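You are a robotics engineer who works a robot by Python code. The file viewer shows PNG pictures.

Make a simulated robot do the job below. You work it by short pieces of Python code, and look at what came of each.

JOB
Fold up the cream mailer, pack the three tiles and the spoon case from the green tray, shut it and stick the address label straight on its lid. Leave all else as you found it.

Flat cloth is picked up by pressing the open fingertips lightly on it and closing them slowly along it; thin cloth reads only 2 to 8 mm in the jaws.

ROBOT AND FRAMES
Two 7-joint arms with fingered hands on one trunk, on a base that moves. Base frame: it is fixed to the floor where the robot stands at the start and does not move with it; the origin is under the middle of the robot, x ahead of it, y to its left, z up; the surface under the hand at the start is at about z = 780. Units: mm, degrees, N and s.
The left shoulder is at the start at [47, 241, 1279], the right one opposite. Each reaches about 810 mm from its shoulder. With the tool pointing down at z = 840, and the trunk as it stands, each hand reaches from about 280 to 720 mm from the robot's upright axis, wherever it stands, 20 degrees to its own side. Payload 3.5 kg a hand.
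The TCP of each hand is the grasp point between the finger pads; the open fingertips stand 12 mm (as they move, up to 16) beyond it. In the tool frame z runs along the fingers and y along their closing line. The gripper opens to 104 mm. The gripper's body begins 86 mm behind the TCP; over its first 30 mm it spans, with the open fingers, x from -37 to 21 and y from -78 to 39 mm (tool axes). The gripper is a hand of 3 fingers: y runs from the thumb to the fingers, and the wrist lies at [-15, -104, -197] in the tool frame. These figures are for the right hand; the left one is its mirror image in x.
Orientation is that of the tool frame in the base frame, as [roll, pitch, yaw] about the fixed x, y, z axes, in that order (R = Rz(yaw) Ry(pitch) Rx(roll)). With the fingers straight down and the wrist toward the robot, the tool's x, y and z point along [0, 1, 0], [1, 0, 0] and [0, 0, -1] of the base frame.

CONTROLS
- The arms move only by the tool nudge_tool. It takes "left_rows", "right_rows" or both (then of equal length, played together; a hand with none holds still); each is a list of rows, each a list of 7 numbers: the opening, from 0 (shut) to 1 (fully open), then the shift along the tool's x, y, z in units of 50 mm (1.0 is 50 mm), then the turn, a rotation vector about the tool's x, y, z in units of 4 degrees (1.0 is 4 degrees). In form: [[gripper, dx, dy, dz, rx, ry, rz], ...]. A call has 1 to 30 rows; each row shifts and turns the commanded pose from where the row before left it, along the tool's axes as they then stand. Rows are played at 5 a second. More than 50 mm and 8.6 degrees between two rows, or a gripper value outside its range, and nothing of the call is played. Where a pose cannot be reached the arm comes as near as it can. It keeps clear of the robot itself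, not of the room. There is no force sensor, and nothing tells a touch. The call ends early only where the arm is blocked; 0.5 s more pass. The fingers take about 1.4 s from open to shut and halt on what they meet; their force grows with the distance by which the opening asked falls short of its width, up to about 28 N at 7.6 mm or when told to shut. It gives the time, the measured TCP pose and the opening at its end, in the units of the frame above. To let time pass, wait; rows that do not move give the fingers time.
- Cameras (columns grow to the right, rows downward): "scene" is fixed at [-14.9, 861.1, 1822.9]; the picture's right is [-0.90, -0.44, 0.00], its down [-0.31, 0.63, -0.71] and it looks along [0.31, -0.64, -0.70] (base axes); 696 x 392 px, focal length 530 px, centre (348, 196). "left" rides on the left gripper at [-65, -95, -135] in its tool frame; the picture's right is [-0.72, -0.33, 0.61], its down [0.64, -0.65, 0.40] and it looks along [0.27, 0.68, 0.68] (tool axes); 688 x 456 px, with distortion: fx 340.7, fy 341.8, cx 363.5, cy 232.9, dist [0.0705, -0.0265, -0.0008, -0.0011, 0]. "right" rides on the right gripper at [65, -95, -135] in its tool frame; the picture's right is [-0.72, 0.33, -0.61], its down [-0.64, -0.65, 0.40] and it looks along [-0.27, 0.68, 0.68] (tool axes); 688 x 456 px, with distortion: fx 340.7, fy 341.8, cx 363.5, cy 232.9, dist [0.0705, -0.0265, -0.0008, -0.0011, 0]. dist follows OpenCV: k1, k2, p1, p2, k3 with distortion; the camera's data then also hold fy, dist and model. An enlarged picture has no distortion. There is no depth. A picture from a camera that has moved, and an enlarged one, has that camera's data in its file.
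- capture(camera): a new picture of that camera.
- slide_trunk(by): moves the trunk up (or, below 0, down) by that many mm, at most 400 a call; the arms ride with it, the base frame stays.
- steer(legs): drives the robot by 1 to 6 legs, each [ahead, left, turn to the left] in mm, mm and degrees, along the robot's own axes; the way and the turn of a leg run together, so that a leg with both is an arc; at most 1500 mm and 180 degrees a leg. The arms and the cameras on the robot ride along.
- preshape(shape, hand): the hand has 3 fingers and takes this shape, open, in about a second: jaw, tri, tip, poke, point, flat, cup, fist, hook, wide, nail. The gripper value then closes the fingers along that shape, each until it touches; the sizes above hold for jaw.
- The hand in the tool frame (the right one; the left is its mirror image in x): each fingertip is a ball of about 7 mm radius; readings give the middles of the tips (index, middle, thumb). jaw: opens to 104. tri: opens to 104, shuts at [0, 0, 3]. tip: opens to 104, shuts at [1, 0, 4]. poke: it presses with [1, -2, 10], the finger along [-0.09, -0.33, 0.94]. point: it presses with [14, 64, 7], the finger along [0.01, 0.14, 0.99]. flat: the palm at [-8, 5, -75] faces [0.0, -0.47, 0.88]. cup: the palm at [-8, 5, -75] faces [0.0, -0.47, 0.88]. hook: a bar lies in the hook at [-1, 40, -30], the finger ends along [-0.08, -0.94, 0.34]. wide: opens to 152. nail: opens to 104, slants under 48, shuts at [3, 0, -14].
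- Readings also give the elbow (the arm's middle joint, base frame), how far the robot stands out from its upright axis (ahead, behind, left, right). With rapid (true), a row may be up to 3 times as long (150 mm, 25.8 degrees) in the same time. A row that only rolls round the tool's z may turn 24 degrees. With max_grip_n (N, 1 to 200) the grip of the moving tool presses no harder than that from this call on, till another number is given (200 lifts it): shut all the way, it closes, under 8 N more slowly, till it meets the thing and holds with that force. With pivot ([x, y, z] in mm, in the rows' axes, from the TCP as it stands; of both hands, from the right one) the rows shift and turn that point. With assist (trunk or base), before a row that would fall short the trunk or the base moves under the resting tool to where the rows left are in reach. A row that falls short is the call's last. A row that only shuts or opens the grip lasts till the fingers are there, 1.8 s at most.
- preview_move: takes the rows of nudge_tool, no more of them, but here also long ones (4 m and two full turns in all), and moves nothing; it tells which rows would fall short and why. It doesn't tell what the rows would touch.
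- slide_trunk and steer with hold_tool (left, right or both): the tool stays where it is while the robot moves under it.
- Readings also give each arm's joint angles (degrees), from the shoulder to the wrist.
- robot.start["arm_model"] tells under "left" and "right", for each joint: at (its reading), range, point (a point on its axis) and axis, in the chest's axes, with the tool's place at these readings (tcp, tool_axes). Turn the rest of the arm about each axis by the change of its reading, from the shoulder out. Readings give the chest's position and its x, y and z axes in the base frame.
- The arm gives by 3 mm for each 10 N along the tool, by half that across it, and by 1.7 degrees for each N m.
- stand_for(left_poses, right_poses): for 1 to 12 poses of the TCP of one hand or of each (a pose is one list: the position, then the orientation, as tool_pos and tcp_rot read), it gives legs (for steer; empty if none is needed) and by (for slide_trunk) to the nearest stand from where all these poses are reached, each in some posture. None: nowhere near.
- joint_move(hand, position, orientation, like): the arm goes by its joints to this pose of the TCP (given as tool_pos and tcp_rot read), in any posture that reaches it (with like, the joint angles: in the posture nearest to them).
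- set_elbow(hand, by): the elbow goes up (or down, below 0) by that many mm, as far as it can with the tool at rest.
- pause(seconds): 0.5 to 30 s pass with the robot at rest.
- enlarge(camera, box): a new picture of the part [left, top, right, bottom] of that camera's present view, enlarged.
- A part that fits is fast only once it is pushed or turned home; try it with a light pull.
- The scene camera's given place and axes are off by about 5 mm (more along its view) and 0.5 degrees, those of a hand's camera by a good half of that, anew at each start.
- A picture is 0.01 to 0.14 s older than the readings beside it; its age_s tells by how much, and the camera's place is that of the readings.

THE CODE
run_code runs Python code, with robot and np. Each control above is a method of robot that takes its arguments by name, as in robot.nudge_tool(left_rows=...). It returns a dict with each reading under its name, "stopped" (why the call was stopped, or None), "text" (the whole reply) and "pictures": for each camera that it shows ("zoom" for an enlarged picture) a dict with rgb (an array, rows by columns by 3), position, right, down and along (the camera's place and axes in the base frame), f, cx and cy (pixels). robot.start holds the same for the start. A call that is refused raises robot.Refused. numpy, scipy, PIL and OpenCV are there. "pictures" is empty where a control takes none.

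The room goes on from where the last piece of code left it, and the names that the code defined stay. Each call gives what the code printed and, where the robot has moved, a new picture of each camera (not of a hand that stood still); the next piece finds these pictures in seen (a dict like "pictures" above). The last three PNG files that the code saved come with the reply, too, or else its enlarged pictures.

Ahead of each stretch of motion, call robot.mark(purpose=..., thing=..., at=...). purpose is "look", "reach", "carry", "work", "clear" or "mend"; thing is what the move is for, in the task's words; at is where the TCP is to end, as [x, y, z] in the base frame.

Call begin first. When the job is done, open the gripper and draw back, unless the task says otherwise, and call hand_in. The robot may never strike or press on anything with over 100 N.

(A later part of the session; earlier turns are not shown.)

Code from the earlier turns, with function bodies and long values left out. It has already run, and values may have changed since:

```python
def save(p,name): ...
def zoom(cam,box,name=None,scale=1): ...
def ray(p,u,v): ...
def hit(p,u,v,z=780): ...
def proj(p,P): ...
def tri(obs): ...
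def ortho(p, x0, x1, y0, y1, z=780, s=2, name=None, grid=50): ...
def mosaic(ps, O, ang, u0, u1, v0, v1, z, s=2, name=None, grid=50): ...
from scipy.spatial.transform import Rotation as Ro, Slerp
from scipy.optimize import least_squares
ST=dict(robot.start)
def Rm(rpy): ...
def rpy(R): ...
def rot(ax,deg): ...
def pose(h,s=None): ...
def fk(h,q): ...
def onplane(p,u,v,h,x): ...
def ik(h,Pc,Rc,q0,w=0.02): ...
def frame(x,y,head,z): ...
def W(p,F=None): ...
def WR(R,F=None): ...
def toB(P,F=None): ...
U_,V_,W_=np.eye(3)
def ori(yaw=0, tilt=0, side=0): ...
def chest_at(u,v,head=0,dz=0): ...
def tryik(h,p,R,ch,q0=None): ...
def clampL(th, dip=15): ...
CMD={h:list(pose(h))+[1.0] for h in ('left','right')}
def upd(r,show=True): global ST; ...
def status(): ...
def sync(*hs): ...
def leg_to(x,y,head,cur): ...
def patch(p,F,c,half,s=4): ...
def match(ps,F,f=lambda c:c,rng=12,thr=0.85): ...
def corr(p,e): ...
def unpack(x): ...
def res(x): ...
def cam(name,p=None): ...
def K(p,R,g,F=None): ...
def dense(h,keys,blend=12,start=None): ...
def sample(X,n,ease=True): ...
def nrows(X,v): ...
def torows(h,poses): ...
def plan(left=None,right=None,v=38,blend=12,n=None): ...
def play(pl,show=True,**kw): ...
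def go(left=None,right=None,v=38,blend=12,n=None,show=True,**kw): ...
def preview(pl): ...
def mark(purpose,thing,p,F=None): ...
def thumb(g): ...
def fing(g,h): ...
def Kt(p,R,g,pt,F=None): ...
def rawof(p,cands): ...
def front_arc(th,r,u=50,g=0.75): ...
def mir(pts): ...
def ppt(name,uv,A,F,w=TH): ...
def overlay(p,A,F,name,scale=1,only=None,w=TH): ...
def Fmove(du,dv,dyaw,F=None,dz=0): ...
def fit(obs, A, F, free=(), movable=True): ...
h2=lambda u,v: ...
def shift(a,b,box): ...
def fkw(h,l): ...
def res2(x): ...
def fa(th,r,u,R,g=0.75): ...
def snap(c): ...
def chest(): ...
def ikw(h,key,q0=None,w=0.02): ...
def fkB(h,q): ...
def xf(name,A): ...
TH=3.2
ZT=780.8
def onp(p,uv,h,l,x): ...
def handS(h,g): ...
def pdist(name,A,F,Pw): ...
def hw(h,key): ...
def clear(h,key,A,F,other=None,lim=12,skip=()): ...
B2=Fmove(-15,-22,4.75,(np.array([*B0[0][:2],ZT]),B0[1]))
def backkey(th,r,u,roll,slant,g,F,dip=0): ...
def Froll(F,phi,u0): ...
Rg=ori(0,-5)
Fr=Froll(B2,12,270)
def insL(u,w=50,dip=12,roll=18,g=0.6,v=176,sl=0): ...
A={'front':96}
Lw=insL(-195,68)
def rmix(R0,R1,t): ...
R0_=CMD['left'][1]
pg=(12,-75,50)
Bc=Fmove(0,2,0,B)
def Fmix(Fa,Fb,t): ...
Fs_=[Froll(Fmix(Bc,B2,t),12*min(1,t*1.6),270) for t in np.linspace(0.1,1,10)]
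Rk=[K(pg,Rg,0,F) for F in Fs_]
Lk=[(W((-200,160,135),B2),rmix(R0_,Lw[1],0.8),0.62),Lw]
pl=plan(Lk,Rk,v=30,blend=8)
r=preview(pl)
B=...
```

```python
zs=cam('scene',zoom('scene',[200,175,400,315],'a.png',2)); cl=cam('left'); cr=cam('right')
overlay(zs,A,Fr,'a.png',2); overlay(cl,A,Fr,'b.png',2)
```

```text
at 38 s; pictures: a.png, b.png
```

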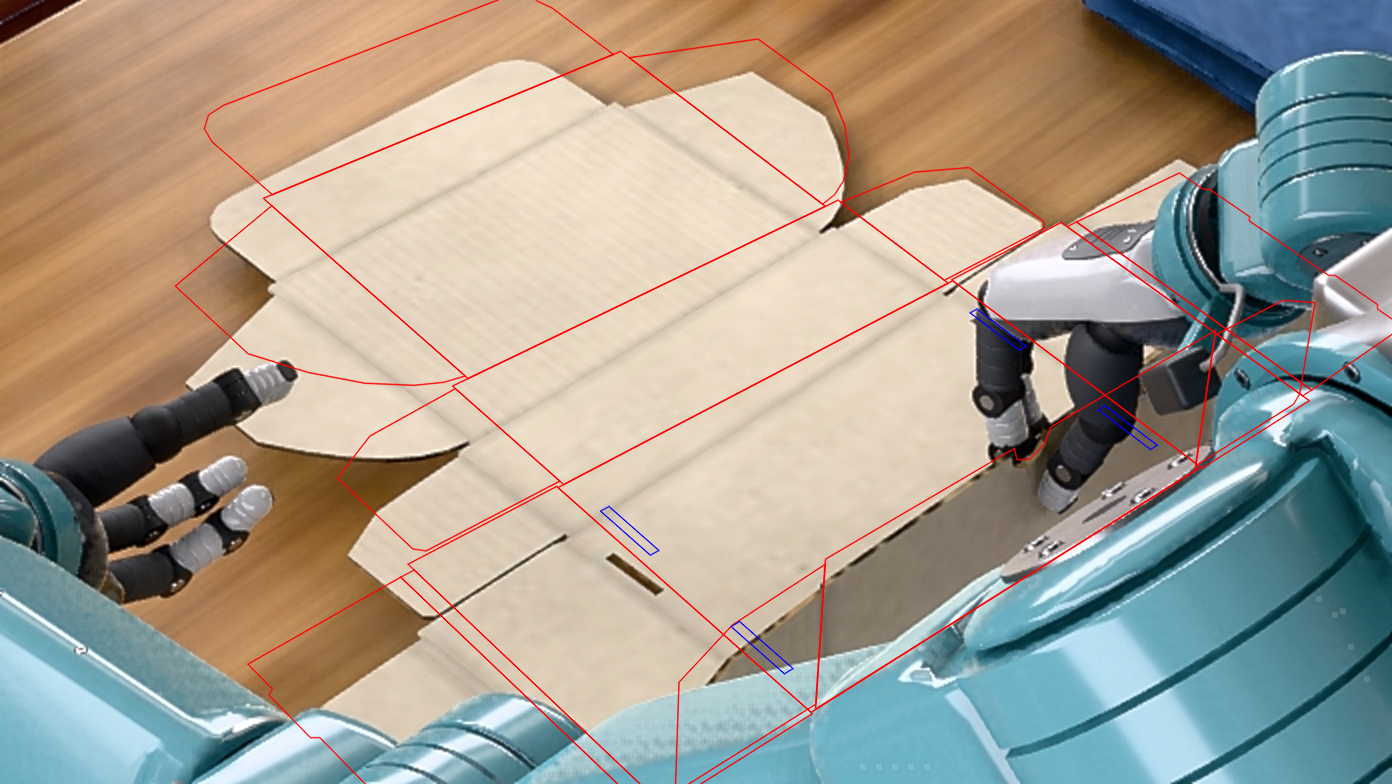

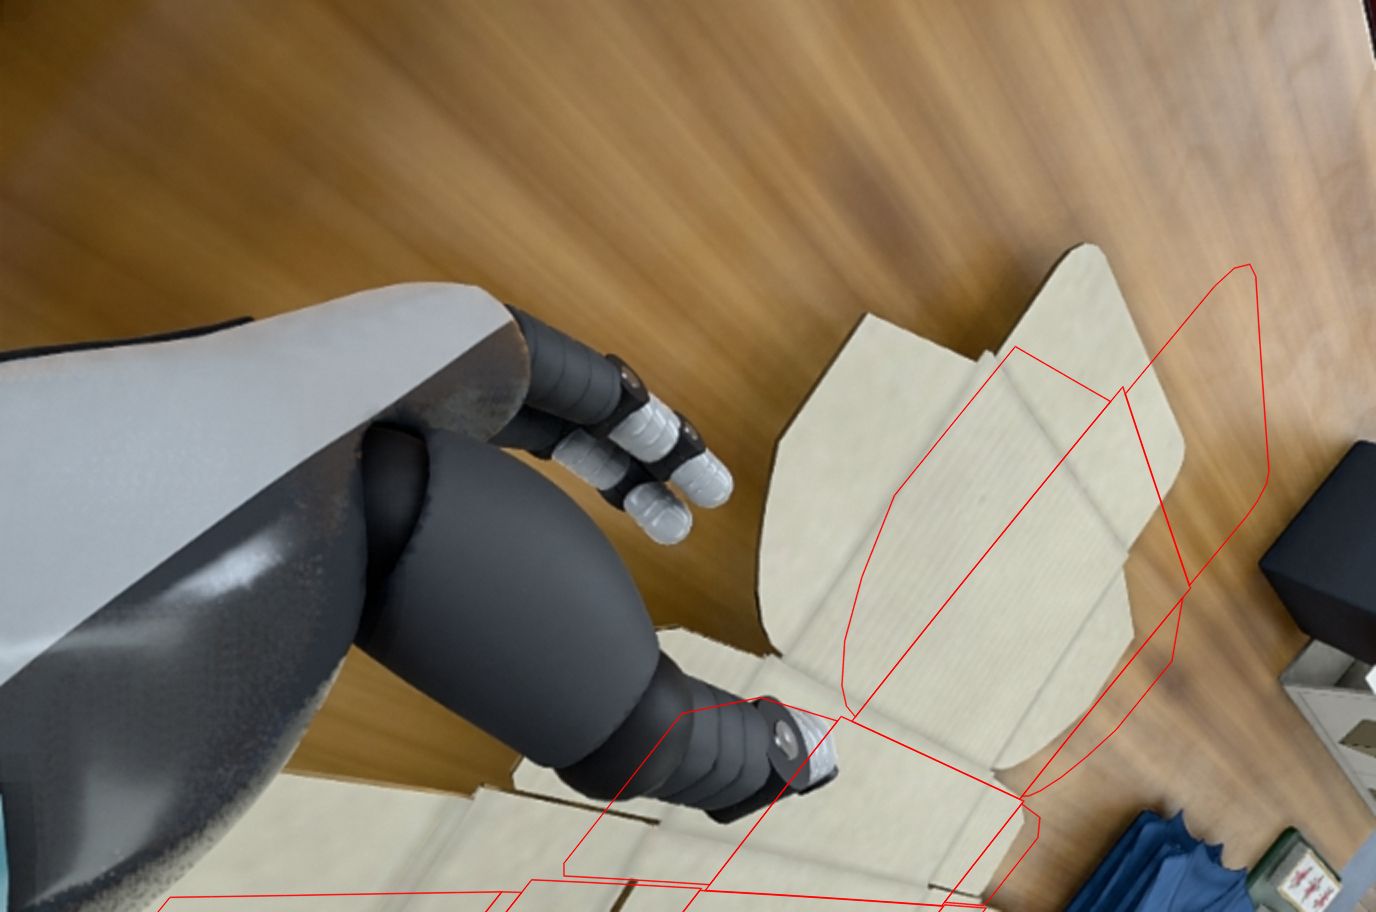

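```python
def F6(x,F): return (W(x[:3],F),F[1]@Ro.from_rotvec(np.radians(x[3:6])).as_matrix())
def fit6(obs,A,F,free=(),pr=0.02):
    def f(x):
        F2=F6(x,F); A2=dict(A,**dict(zip(free,x[6:]))); r=[1e-3*x[:6],pr*(x[6:]-[A.get(k,0) for k in free])]
        for o in obs:
            p=o[0]; P=ppt(o[1],o[2],A2,F2,*o[4:]); r.append((proj(p,P)-np.array(o[3]))*np.linalg.norm(P-p['position'])/p['f'])
        return np.concatenate(r)
    s=least_squares(f,np.array([0]*6+[A.get(k,0) for k in free],float))
    print('pose',s.x[:6].round(1),{k:round(float(v),1) for k,v in zip(free,s.x[6:])},'res',np.linalg.norm(f(s.x)[6+len(free):].reshape(-1,2),axis=1).round(1))
    return dict(A,**dict(zip(free,s.x[6:]))),F6(s.x,F)
def ppt(name,uv,A,F,w=None):
    R,t=xf(name,A); return W(R@np.array([uv[0],uv[1],TH if w is None else w])+t,F)
obs=[(zs,'flapL',(-169.8,270.8),h2(188,386)),(zs,'flapR',(169.8,270.8),h2(751,72)),(zs,'lid',(-104.6,300.4),h2(268,287)),(zs,'lid',(104.6,300.4),h2(614,102)),(zs,'base',(-108.6,56),h2(612,556)),(zs,'base',(-108.6,24.6),h2(659,592)),(zs,'ebL',(-184,133.4),h2(349,554)),(zs,'inR',(269.4,70.7),h2(1178,159)),(zs,'base',(113,78),h2(946,293)),
(cl,'flapL',(-169.8,270.8),h2(869,313)),(cl,'flapL',(-169.8,216.6),h2(779,442)),(cl,'lid',(-104.6,300.4),h2(992,350)),(cl,'lid',(104.6,300.4),h2(1129,553)),(cl,'base',(-113,78),h2(659,822)),(cl,'base',(113,78),h2(930,886)),(cl,'sideL',(-190.6,77.5),h2(482,787)),(cl,'lid',(-104.6,152),h2(780,656)),
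(cr,'base',(-108.6,56),(254,104)),(cr,'front',(-112.9,-151.5),(127,87),0),(cr,'front',(-10.5,-151.5),(341,250),0)]
Af,Ff=fit6(obs,A,B2,['front','back','lid','flapL','sideL'])
for n,q in [('lid',(-104,176)),('flapL',(-142,176)),('flapL',(-169,216)),('ebL',(-160,145)),('tuck',(-90,365)),('tuck',(90,365)),('flapR',(169,270)),('inR',(269,70)),('inR',(269,-70)),('inL',(-269,70)),('base',(-115,-76)),('base',(115,-76)),('base',(-115,76))]: print(n,q,toB(ppt(n,q,Af,Ff,0)).round())
```

```text
pose [ 6.6 -1.2 45.6 -7.   6.9  1.6] {'front': 90.9, 'back': -0.1, 'lid': 2.4, 'flapL': -0.7, 'sideL': -1.0} res [1.9 2.5 1.3 1.2 1.5 0.7 2.2 1.  1.4 0.3 0.3 0.8 2.9 2.1 1.  1.7 1.8 2.3
 0.6 1.3]
lid (-104, 176) [-103.  172.   38.]
flapL (-142, 176) [-140.  171.   42.]
flapL (-169, 216) [-168.  210.   42.]
ebL (-160, 145) [-157.  139.   48.]
tuck (-90, 365) [-94. 360.  21.]
tuck (90, 365) [ 84. 364.  -0.]
flapR (169, 270) [166. 271.  -3.]
inR (269, 70) [271.  74.   5.]
inR (269, -70) [276. -65.  21.]
inL (-269, 70) [-263.   63.   67.]
base (-115, -76) [-105.  -79.   69.]
base (115, -76) [123. -74.  41.]
base (-115, 76) [-110.   72.   50.]
at 38 s; pictures: none, as the robot has not moved
```

```python
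print('grip in box',toB(CMD['right'][0],Ff).round(1))
Rr2=(CMD['right'][0]+W((4,0,26))-B[0], WR(rot(V_,4.5)@B[1].T@CMD['right'][1]),0)
# predicted blank: rolled 4.5 more, resting on the same far corner
def pred(x):
    F=F6(x,Ff); g=toB(CMD['right'][0],Ff)
    low=min(ppt(n,q,Af,F,0)[2] for n,q in [('flapR',(169,270)),('tuck',(90,365))])
    return np.concatenate([W(g,F)-Rr2[0],[low-ZT+1,x[4]-4.5,x[5]]])
Fp=F6(least_squares(pred,np.zeros(6)).x,Ff); print(toB(ppt('lid',(-104,176),Af,Fp,0)).round(),toB(ppt('inR',(269,70),Af,Fp,0)).round())
L1k=insL(-185,48,dip=10,roll=8,g=0.6,v=176); L2k=insL(-140,45,dip=9,roll=8,g=0.55,v=176); L3k=insL(-100,47,dip=6,roll=10,g=0.5,v=176)
for k in (L1k,L2k,L3k): print(clear('left',k,Af,Fp,lim=20),ikw('left',k)[0].round())
```

```text
grip in box [ 12.9 -80.7  49.6]
[-102.  169.   64.] [267.  68.   6.]
 [ 59.  18.  -3.  12.  59. -77.  59.]
ftip-flapL:16 fing-flapL:19 fing-TABLE:20 [ 58.  14.  -3.  12.  59. -74.  61.]
ftip-lid:6 fing-flapL:7 ftip-flapL:7 fing-lid:10 palm-ebL:12 palm-flapL:13 fing-TABLE:18 [ 55.  10.  -2.  17.  60. -73.  62.]
at 38 s; pictures: none, as the robot has not moved
```

```python
L1k=insL(-185,48,dip=12,roll=20,g=0.6,v=174); L2k=insL(-140,43,dip=11,roll=20,g=0.55,v=174); L3k=insL(-101,43,dip=9,roll=20,g=0.5,v=174)
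for k in (L1k,L2k,L3k): print(clear('left',k,Af,Fp,lim=20),ikw('left',k)[0].round())
pl=plan([L1k],[Rr2],v=18,blend=4); pl2={'left':sample(dense('left',[L2k,L3k],4,start=L1k),5),'right':[Rr2]*5}
pl={h:pl[h]+pl2[h] for h in pl}; r=preview(pl)
```

```text
[ 39.  19.  -0.  46.  61. -75.  65.]
ftip-flapL:16 fing-TABLE:18 fing-flapL:19 [ 38.  15.  -2.  47.  59. -72.  67.]
palm-ebL:4 fing-flapL:7 ftip-lid:9 ftip-flapL:10 fing-lid:12 fing-TABLE:15 palm-flapL:16 thumb-ebL:16 [ 39.  11.  -3.  45.  59. -70.  67.]
7 every row is in reach
left fingertips at the last pose, as now bent (base frame): [[567.0, 208.0, 822.0], [552.0, 213.0, 816.0], [533.0, 207.0, 892.0]]
right fingertips at the last pose, as now bent (base frame): [[286.0, 172.0, 907.0], [282.0, 157.0, 903.0], [274.0, 170.0, 907.0]]
at 38 s; pictures: scene
```

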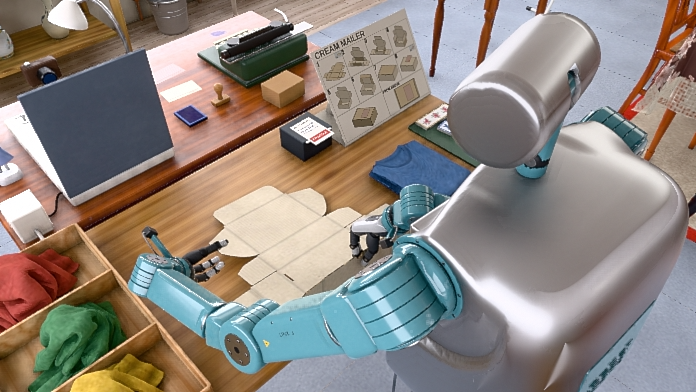

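```python
mark('reach','cream mailer',toB(L3k[0]))
go(left=[L1k],right=[Rr2],n=4,blend=4)
cl=snap('left'); zs=cam('scene',zoom('scene',[200,175,400,315])); overlay(zs,Af,Fp,'a.png',2); overlay(cl,Af,Fp,'b.png',2)
```

```text
left B [-180.3  162.9   85.5] err [ 0.4 -0.4  0.8] rerr [-0.4 -0.1 -0.1] w 62.5 q [39, 19, 0, 46, 61, -76, 65] tips [[-6.5, 37.7, 4.0], [10.9, 38.0, 5.1], [-0.4, -39.9, 2.7]]
right B [ 31.7 -75.1 127.9] err [-0.3 -0.1 -0.6] rerr [ 0.1  0.2 -0. ] w 0.0 q [18, 13, -50, 122, 4, -87, 56] tips [[7.0, 5.6, 4.1], [-9.7, 7.2, 2.9], [1.1, -4.5, 3.0]]
t 39.2 chest [  14. -400.  499.]
at 39 s; pictures: scene, right, left, a.png, b.png
```

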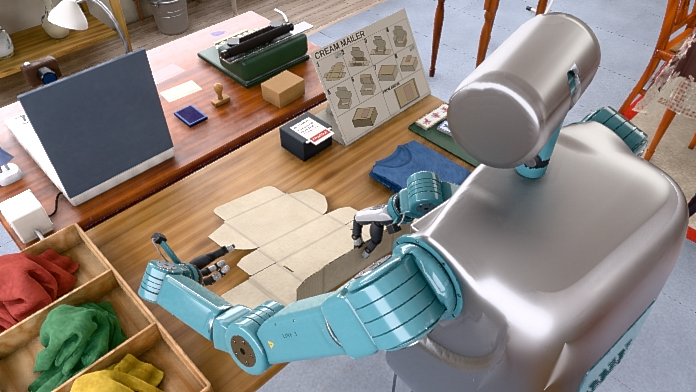

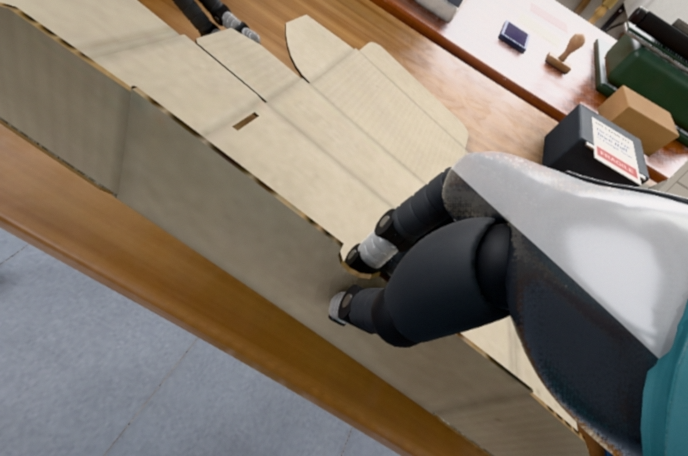

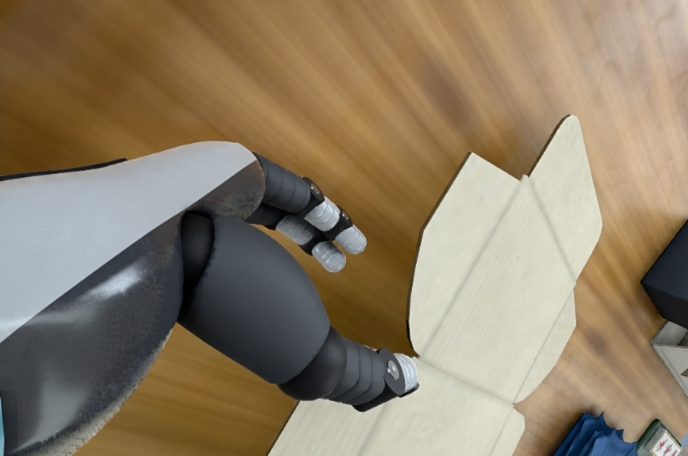

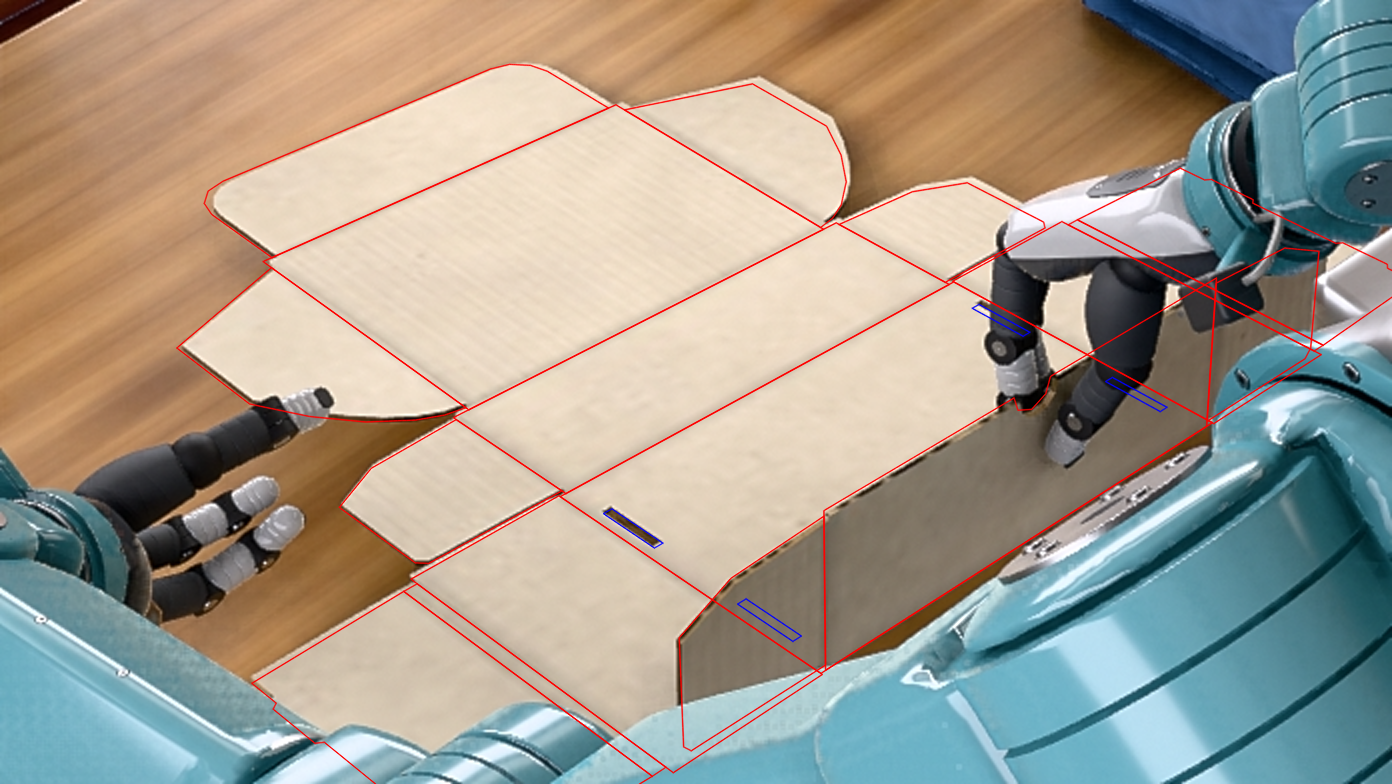

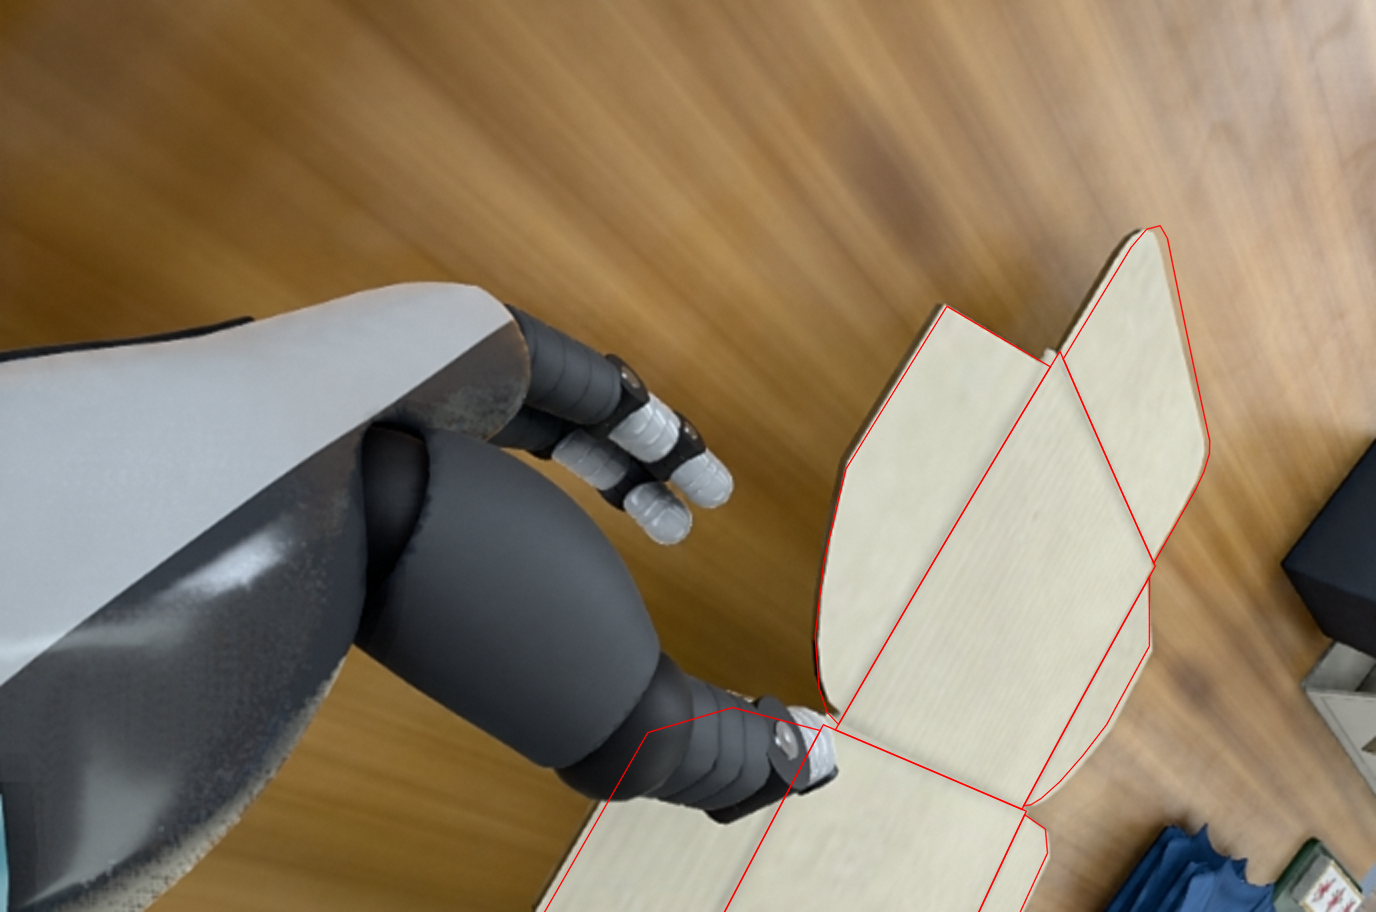

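```python
go(left=[L2k,L3k],v=22,blend=4,show=False)
L35=backkey(35,100,-103,30,-3,0.45,B2,dip=2)
mark('work','cream mailer',(13,-85,50))
go(left=[L35],right=[K((20,-78,90),rot(V_,6)@ori(0,0),0),K((13,-85,50.5),ori(0,6),0)],v=18,blend=6)
cl=snap('left'); zs=cam('scene',zoom('scene',[200,175,400,315]))
def Fpitch(F,a): R=rot(U_,a); p=np.array([0,-76.7,0.]); return (W(p-R@p,F),F[1]@R)
overlay(zs,dict(A,back=0),Fpitch(B2,13),'a.png',2); overlay(snap('right'),dict(A,back=0),Fpitch(B2,13),'b.png',2)
```

```text
left B [-106.8  151.1   79.7] err [-1.   0.4 -0. ] rerr [-0.1 -0.1 -0.1] w 47.6 q [33, 11, 4, 48, 68, -68, 53] tips [[-6.1, 32.2, 3.6], [11.9, 31.1, 4.1], [-0.1, -32.5, 2.5]]
right B [ 13.1 -84.5  52. ] err [0.1 0.5 1.5] rerr [ 0.2  0.2 -0. ] w 0.0 q [14, 8, -66, 106, -26, -82, 62] tips [[7.0, 5.6, 4.1], [-9.7, 7.2, 2.9], [1.1, -4.5, 3.0]]
t 42.9 chest [  14. -400.  499.]
at 43 s; pictures: scene, right, left, a.png, b.png
```

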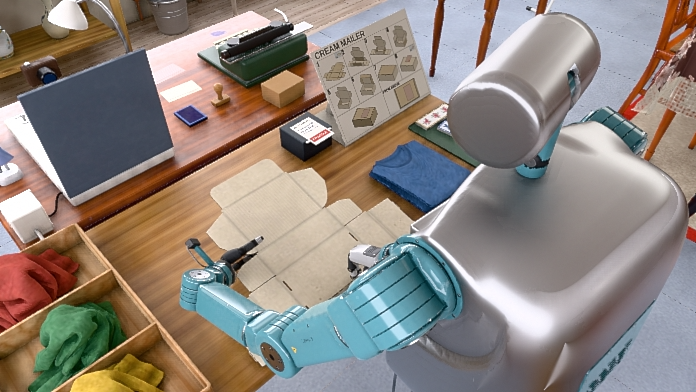

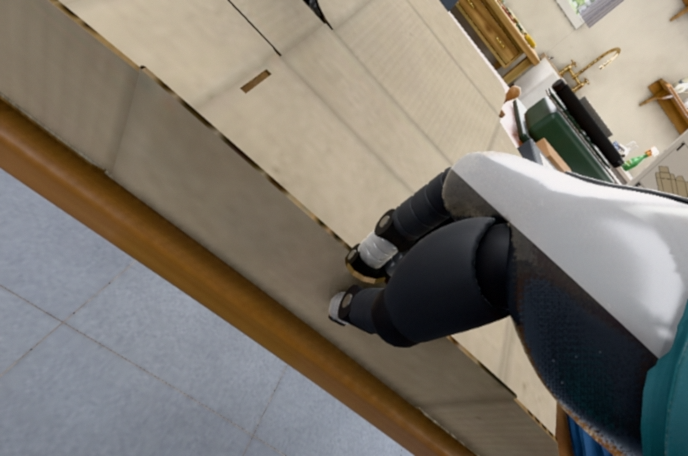

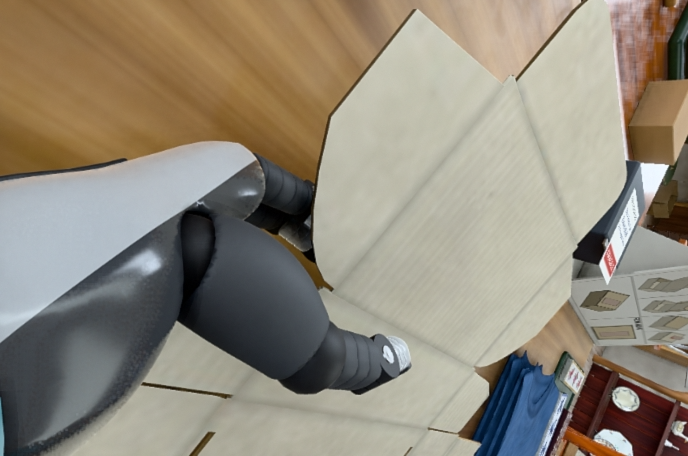

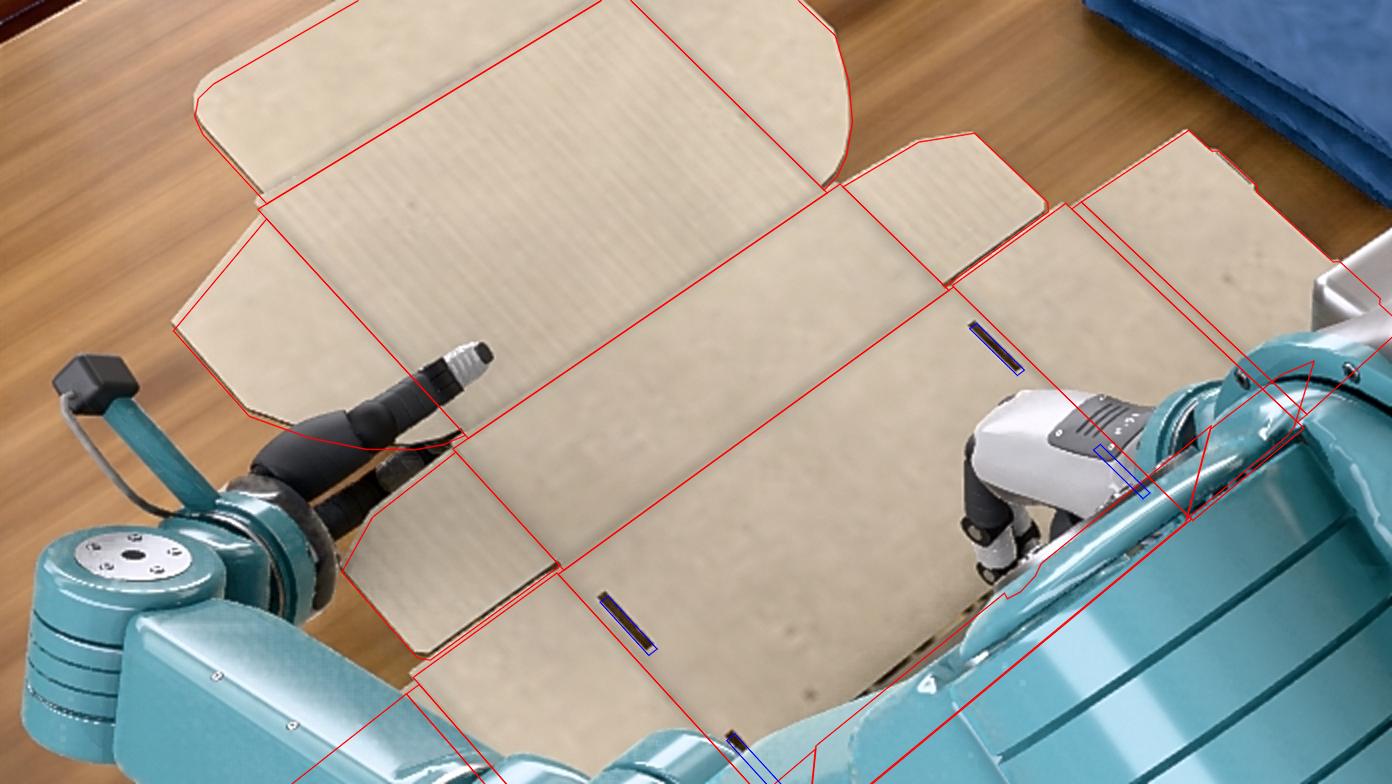

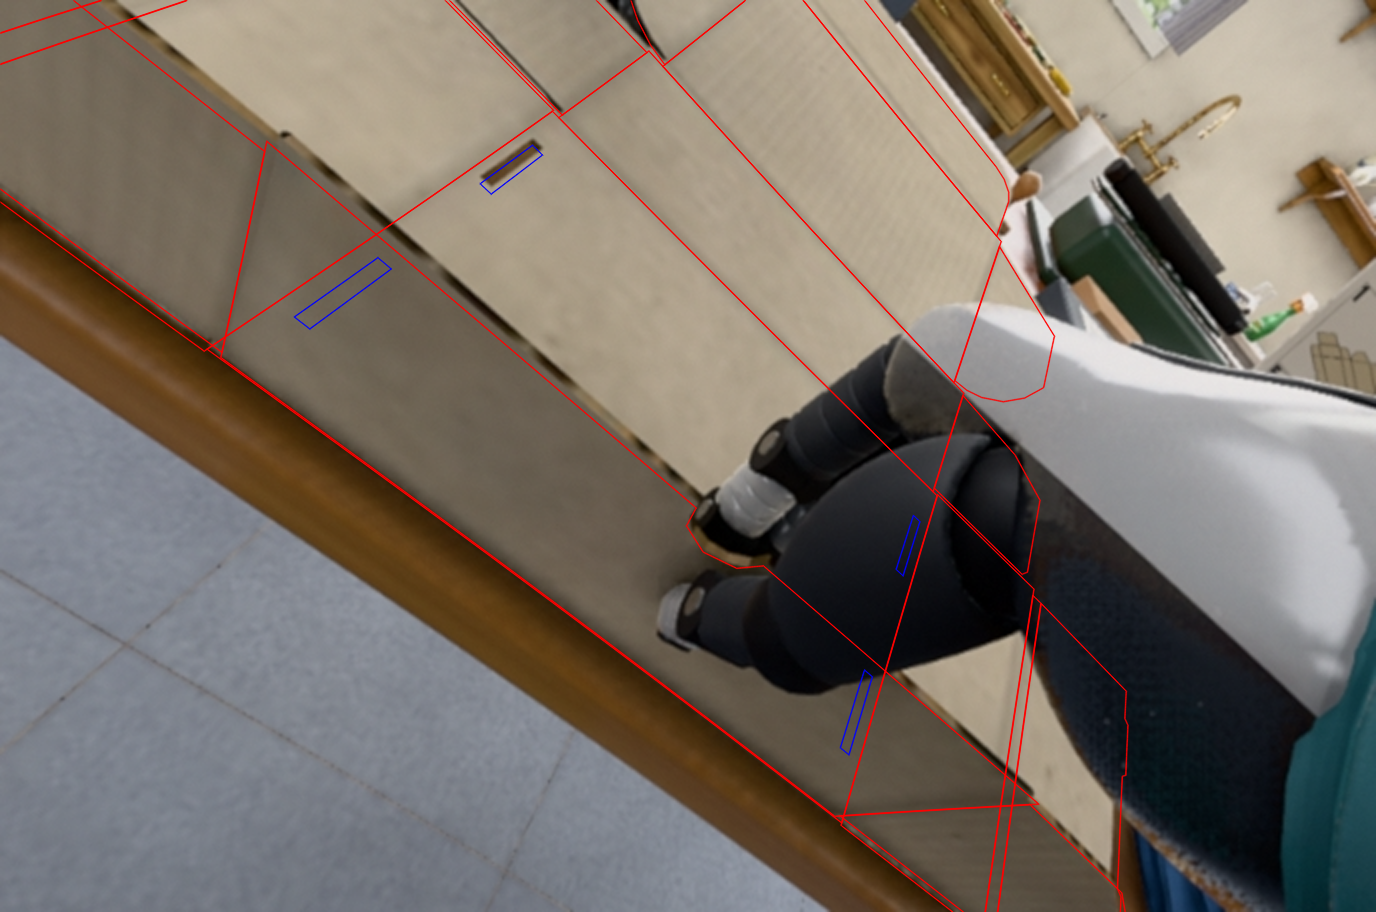

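```python
mark('work','cream mailer',(5,-62,3))
k1=K((9,-74,42),ori(0,5),1.0); k2=K((6,-66,24),ori(0,4),1.0); k3=K((5,-62,3),ori(0,4),1.0)
p1=sample(dense('right',[k1],0),5); p1=[(a,b,1.0) for a,b,c in p1]
p2=sample(dense('right',[k2,k3],3,start=k1),6)
play({'right':p1+p2})
cl=snap('left'); zs=cam('scene',zoom('scene',[190,150,420,330])); A={'front':96,'back':35}
overlay(zs,A,B2,'a.png',2); overlay(snap('right'),A,B2,'b.png',2); overlay(cl,A,B2,'c.png',2)
```

```text
left B [-106.7  150.6   79.5] err [-1.  -0.1 -0.2] rerr [-0.1 -0.1 -0.1] w 47.6 q [33, 11, 4, 48, 68, -68, 53] tips [[-6.4, 30.7, 3.6], [10.8, 33.2, 4.5], [-0.1, -32.5, 2.5]]
right B [  5.6 -59.2   8.5] err [0.6 2.8 5.5] rerr [ 1.6 -0.1 -0.2] w 103.6 q [17, 5, -66, 93, -25, -74, 66] tips [[6.0, 58.3, 2.9], [-13.0, 60.2, 3.3], [0.0, -60.7, 2.3]]
t 45.7 chest [  15. -401.  499.]
at 46 s; pictures: scene, right, a.png, b.png, c.png
```

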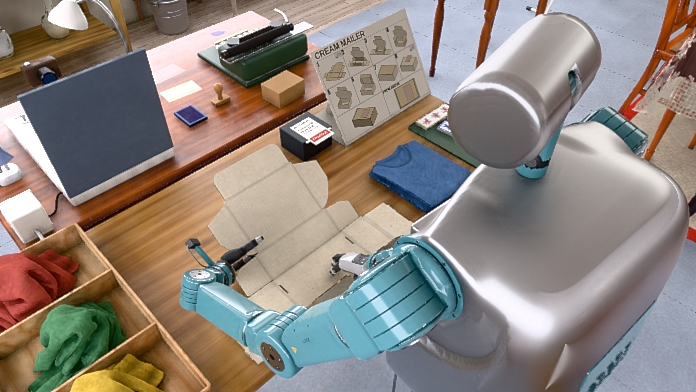

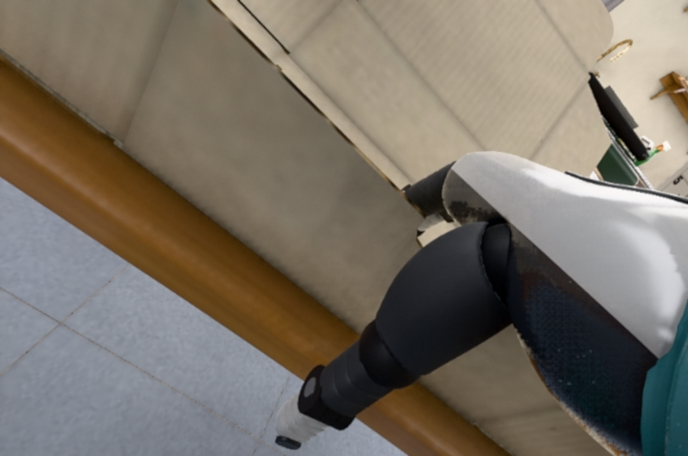

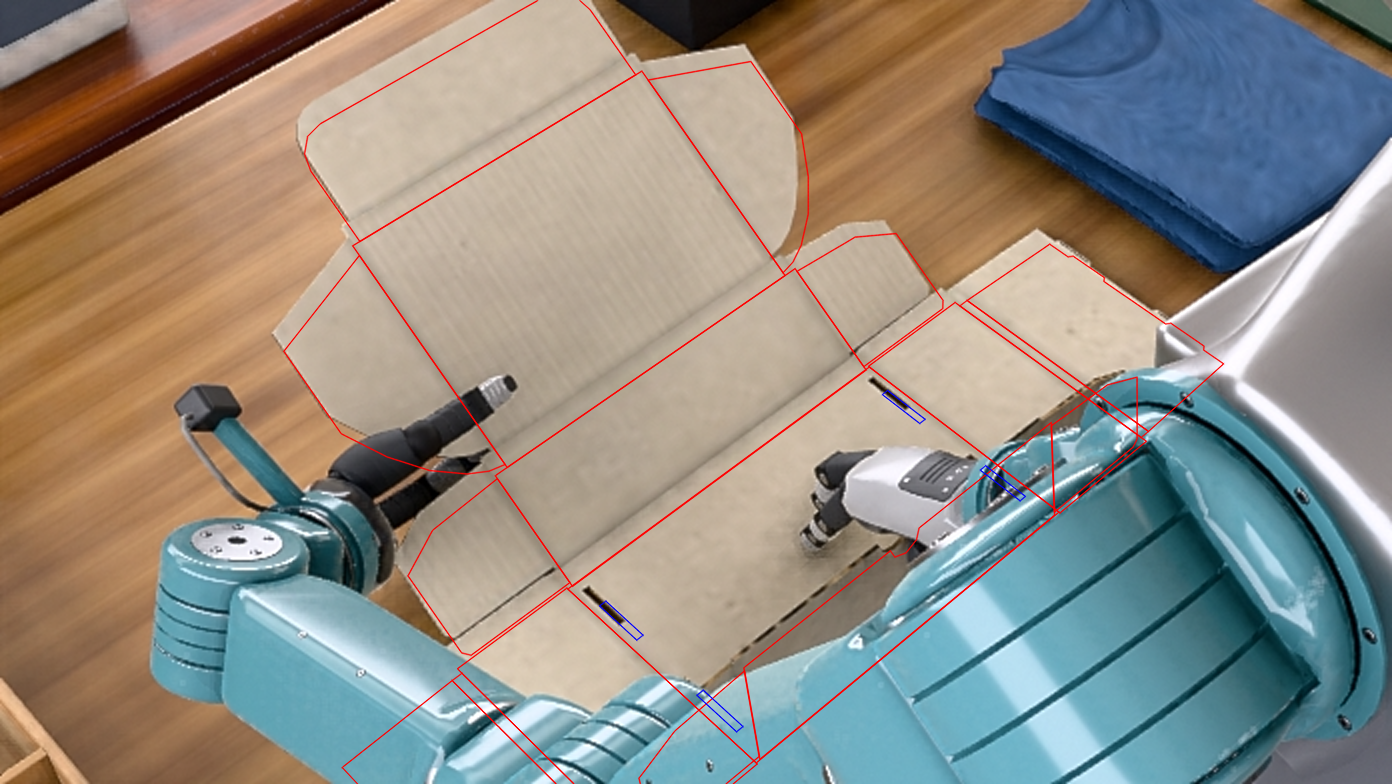

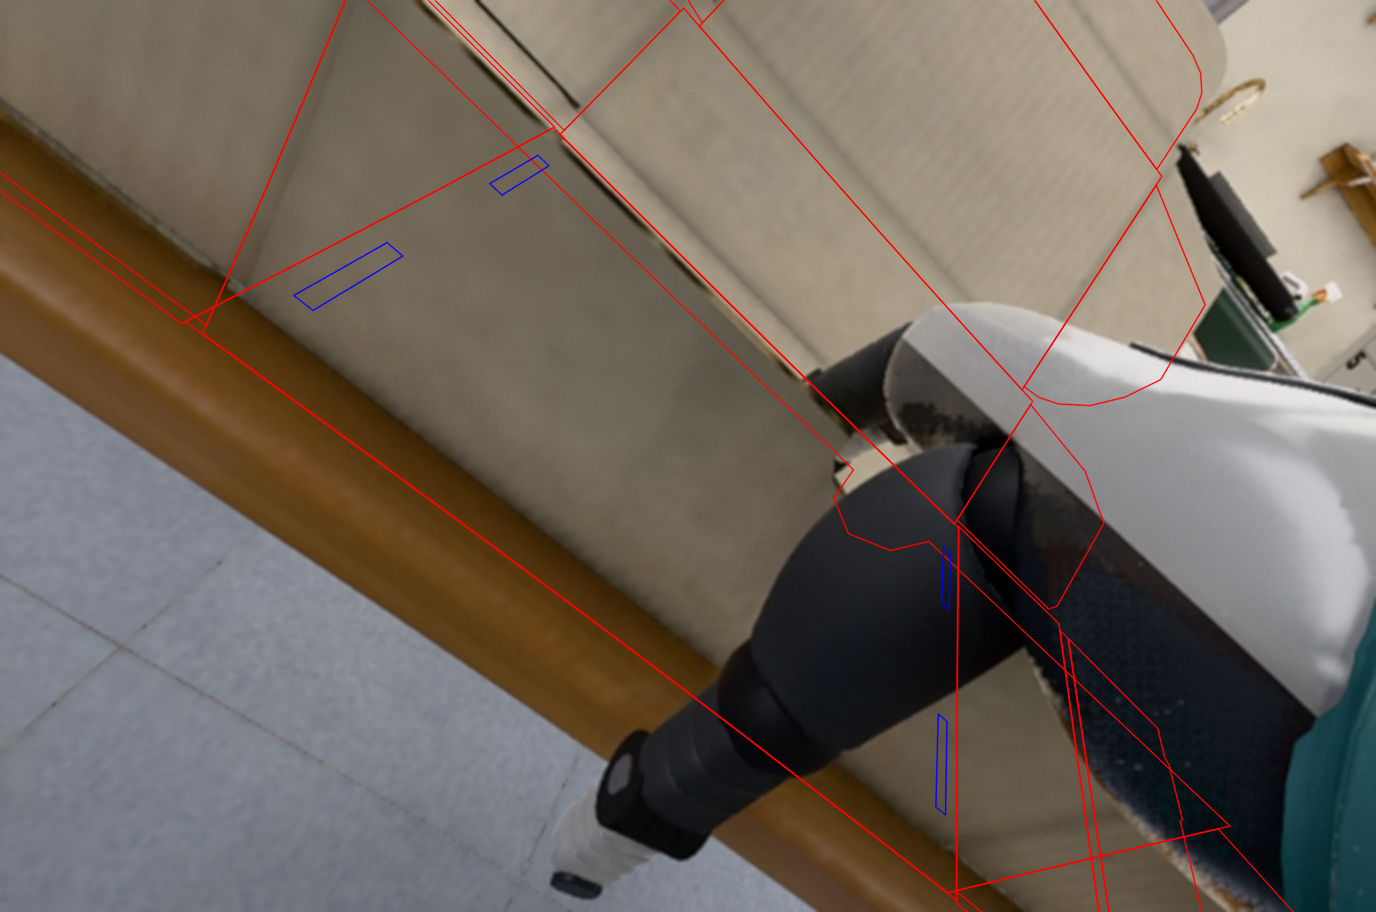

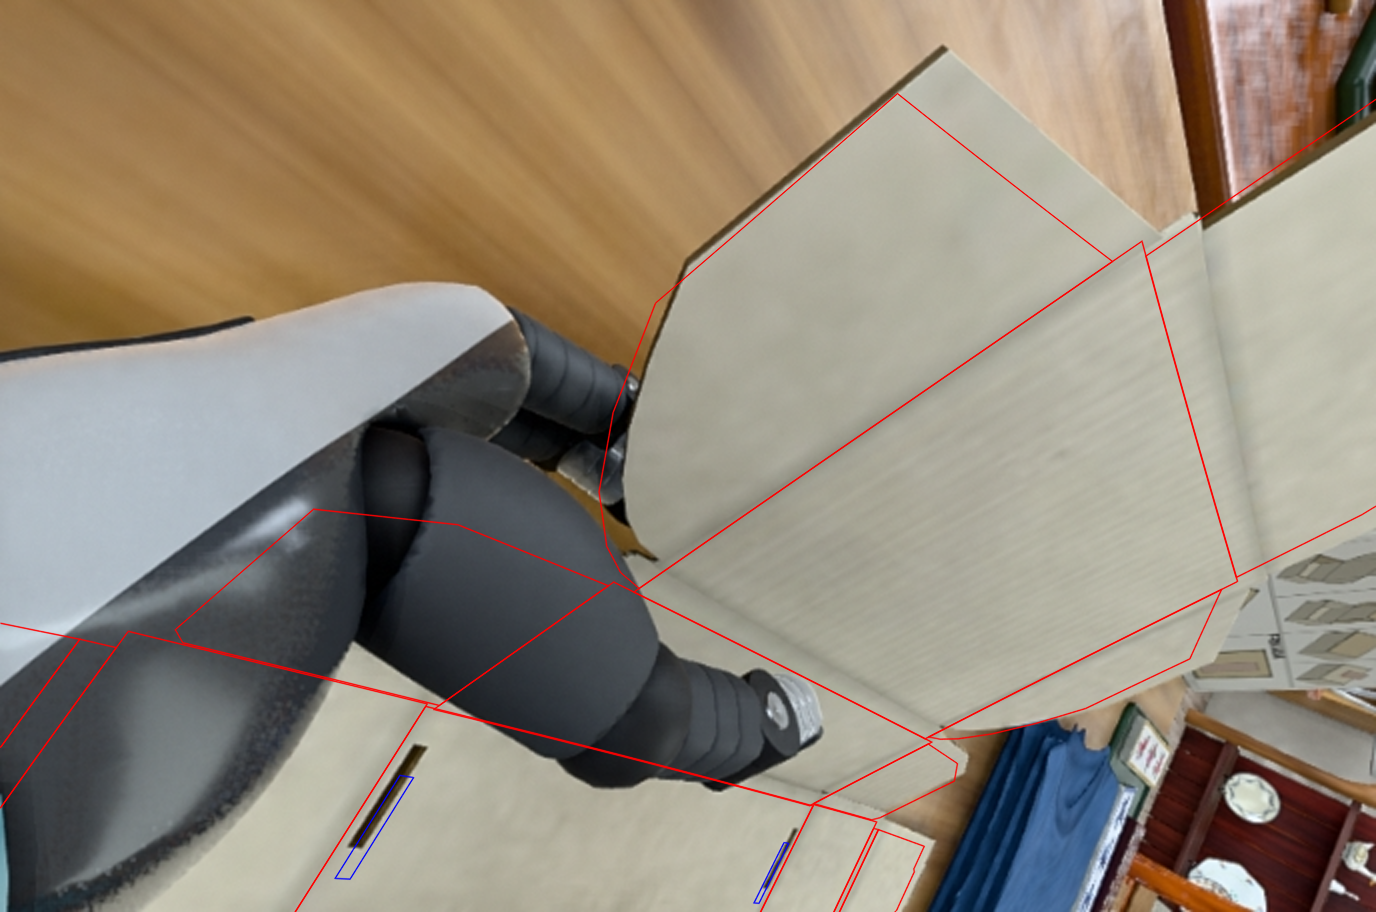

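```python
obs=[(zs,'base',(-108.6,56),h2(586,589)),(zs,'base',(108.6,56),h2(871,378)),(zs,'inR',(269.4,70.7),h2(1039,229)),(zs,'flapL',(-169.8,270.8),h2(274,334)),(zs,'flapR',(169.8,270.8),h2(744,45)),(zs,'ebR',(184,133.4),h2(885,221)),
(cl,'base',(-108.6,56),h2(421,745)),(cl,'base',(-108.6,24.6),h2(355,848)),(cl,'base',(108.6,56),h2(795,829)),(cl,'flapL',(-169.8,270.8),h2(947,50)),(cl,'lid',(-104.6,152),h2(658,560))]
A,B=fit(obs,A,B2,['back','lid'])
Rhold=(CMD['right'][0]-[0,0,3],CMD['right'][1],1.0); Ract=(pose('right')[0],pose('right')[1],1.0)
print(toB(CMD['left'][0]+CMD['left'][1]@fing(.45,'left')))
prof=[(45,92,40,2),(55,92,50,5),(70,91,63,10),(85,89,76,15),(100,87,89,19),(112,85,99,22),(124,84,109,25)]
Lk=[backkey(t,r_,-104,ro,sl,0.45,B) for t,r_,ro,sl in prof]; q=ST['left_joint angles']
for (t,*_),k in zip(prof,Lk):
    A_={'front':96,'back':t,'lid':4}; q,e,a=ikw('left',k,q); print(t,q.round(),clear('left',k,A_,B,Ract,lim=8),'| R',clear('right',Ract,A_,B,lim=25,skip=('base','front')))
pl=plan(Lk,v=18,blend=3); preview(pl);
```

```text
shift [-0.4 10.4  0. ] {'back': np.float64(36.6), 'lid': np.float64(1.7)} res mm [2.4 2.6 4.4 1.9 2.1 1.9 1.8 3.2 3.7 1.7 1.2]
[-102.60368428  153.53731204   52.13952962]
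45 [ 32.  11.   5.  49.  72. -69.  40.] ftip-flapL:0 ftip-lid:0 ftip-back:4 palm-ebL:5 fing-flapL:7 fing-lid:8 | R ftip-TABLE:3 ttip-TABLE:10 fing-TABLE:12 thumb-TABLE:13
55 [ 26.  11.   6.  58.  73. -67.  33.] ftip-flapL:0 ftip-lid:0 ftip-back:4 fing-flapL:7 fing-lid:8 | R ftip-TABLE:3 ttip-TABLE:10 fing-TABLE:12 thumb-TABLE:13
70 [ 19.  10.   7.  69.  75. -65.  23.] ftip-flapL:0 ftip-lid:0 ftip-back:3 fing-flapL:7 ftip-ebL:7 fing-lid:8 | R ftip-TABLE:3 ttip-TABLE:10 fing-TABLE:12 thumb-TABLE:13
85 [ 12.   9.   9.  78.  77. -62.  10.] ftip-flapL:-1 ftip-lid:-1 ftip-back:2 ftip-ebL:5 fing-flapL:6 fing-back:7 fing-lid:8 | R ftip-TABLE:3 ttip-TABLE:10 fing-TABLE:12 thumb-TABLE:13
100 [  5.   7.  11.  82.  81. -59.  -7.] ftip-flapL:-1 ftip-lid:-1 ftip-back:0 ftip-ebL:4 fing-flapL:6 fing-back:7 fing-ebL:7 palm-flapL:7 fing-lid:8 | R ftip-TABLE:3 ttip-TABLE:10 fing-TABLE:12 thumb-TABLE:13
112 [  2.   4.  14.  83.  86. -58. -24.] ftip-flapL:-2 ftip-back:-1 ftip-lid:-1 ftip-ebL:2 palm-flapL:4 fing-back:6 fing-ebL:6 fing-flapL:6 fing-lid:8 | R ftip-TABLE:3 ttip-TABLE:10 fing-TABLE:12 thumb-TABLE:13
124 [ -1.   0.  17.  82.  92. -59. -42.] ftip-back:-2 ftip-flapL:-2 ftip-lid:-1 ftip-ebL:2 palm-flapL:2 fing-back:6 fing-ebL:6 fing-flapL:6 | R ftip-TABLE:3 ttip-TABLE:10 fing-TABLE:12 thumb-TABLE:13
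26 every row is in reach
left fingertips at the last pose, as now bent (base frame): [[435.0, 252.0, 865.0], [444.0, 257.0, 851.0], [384.0, 273.0, 841.0]]
at 46 s; pictures: scene
```

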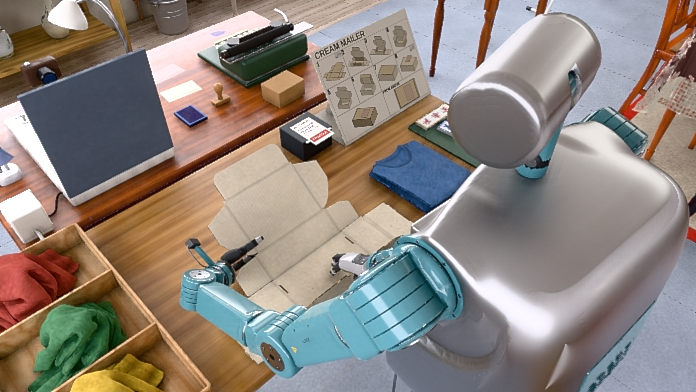

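```python
fit6(obs,A,B,['back','lid'])
mark('work','cream mailer',toB(Lk[-1][0]))
Rhold=(CMD['right'][0]-[0,0,5],CMD['right'][1],1.0)
pl=plan(Lk[:5],v=20,blend=3); n=len(pl['left'])
pl={'left':[tuple(CMD['left'])]+pl['left'],'right':[Rhold]*(n+1)}
play(pl)
cl=snap('left'); zs=cam('scene',zoom('scene',[190,130,420,330])); A={'front':96,'back':100,'lid':3}
overlay(zs,A,B,'a.png',2); overlay(cl,A,B,'c.png',2)
```

```text
pose [-1.5 -0.8  1.5  1.3 -0.6 -0.3] {'back': 34.0, 'lid': 3.7} res [1.7 1.5 1.7 1.8 0.1 0.4 0.9 1.4 2.4 1.4 0.7]
left B [-104.6   42.1   95.9] err [2.  1.7 2.1] rerr [ 0.1 -0.   0. ] w 46.8 q [4, 13, 4, 83, 88, -52, -6] tips [[-6.2, 30.4, 3.6], [10.5, 30.6, 4.2], [-0.1, -32.5, 2.5]]
right B [  4.9 -68.3   6.8] err [-0.5  4.2  8.8] rerr [ 2.2 -0.  -0. ] w 103.9 q [17, 5, -66, 92, -26, -73, 66] tips [[6.0, 58.3, 2.9], [-11.0, 59.1, 3.8], [0.0, -60.7, 2.3]]
t 50.5 chest [  15. -412.  499.]
at 50 s; pictures: scene, left, a.png, c.png
```

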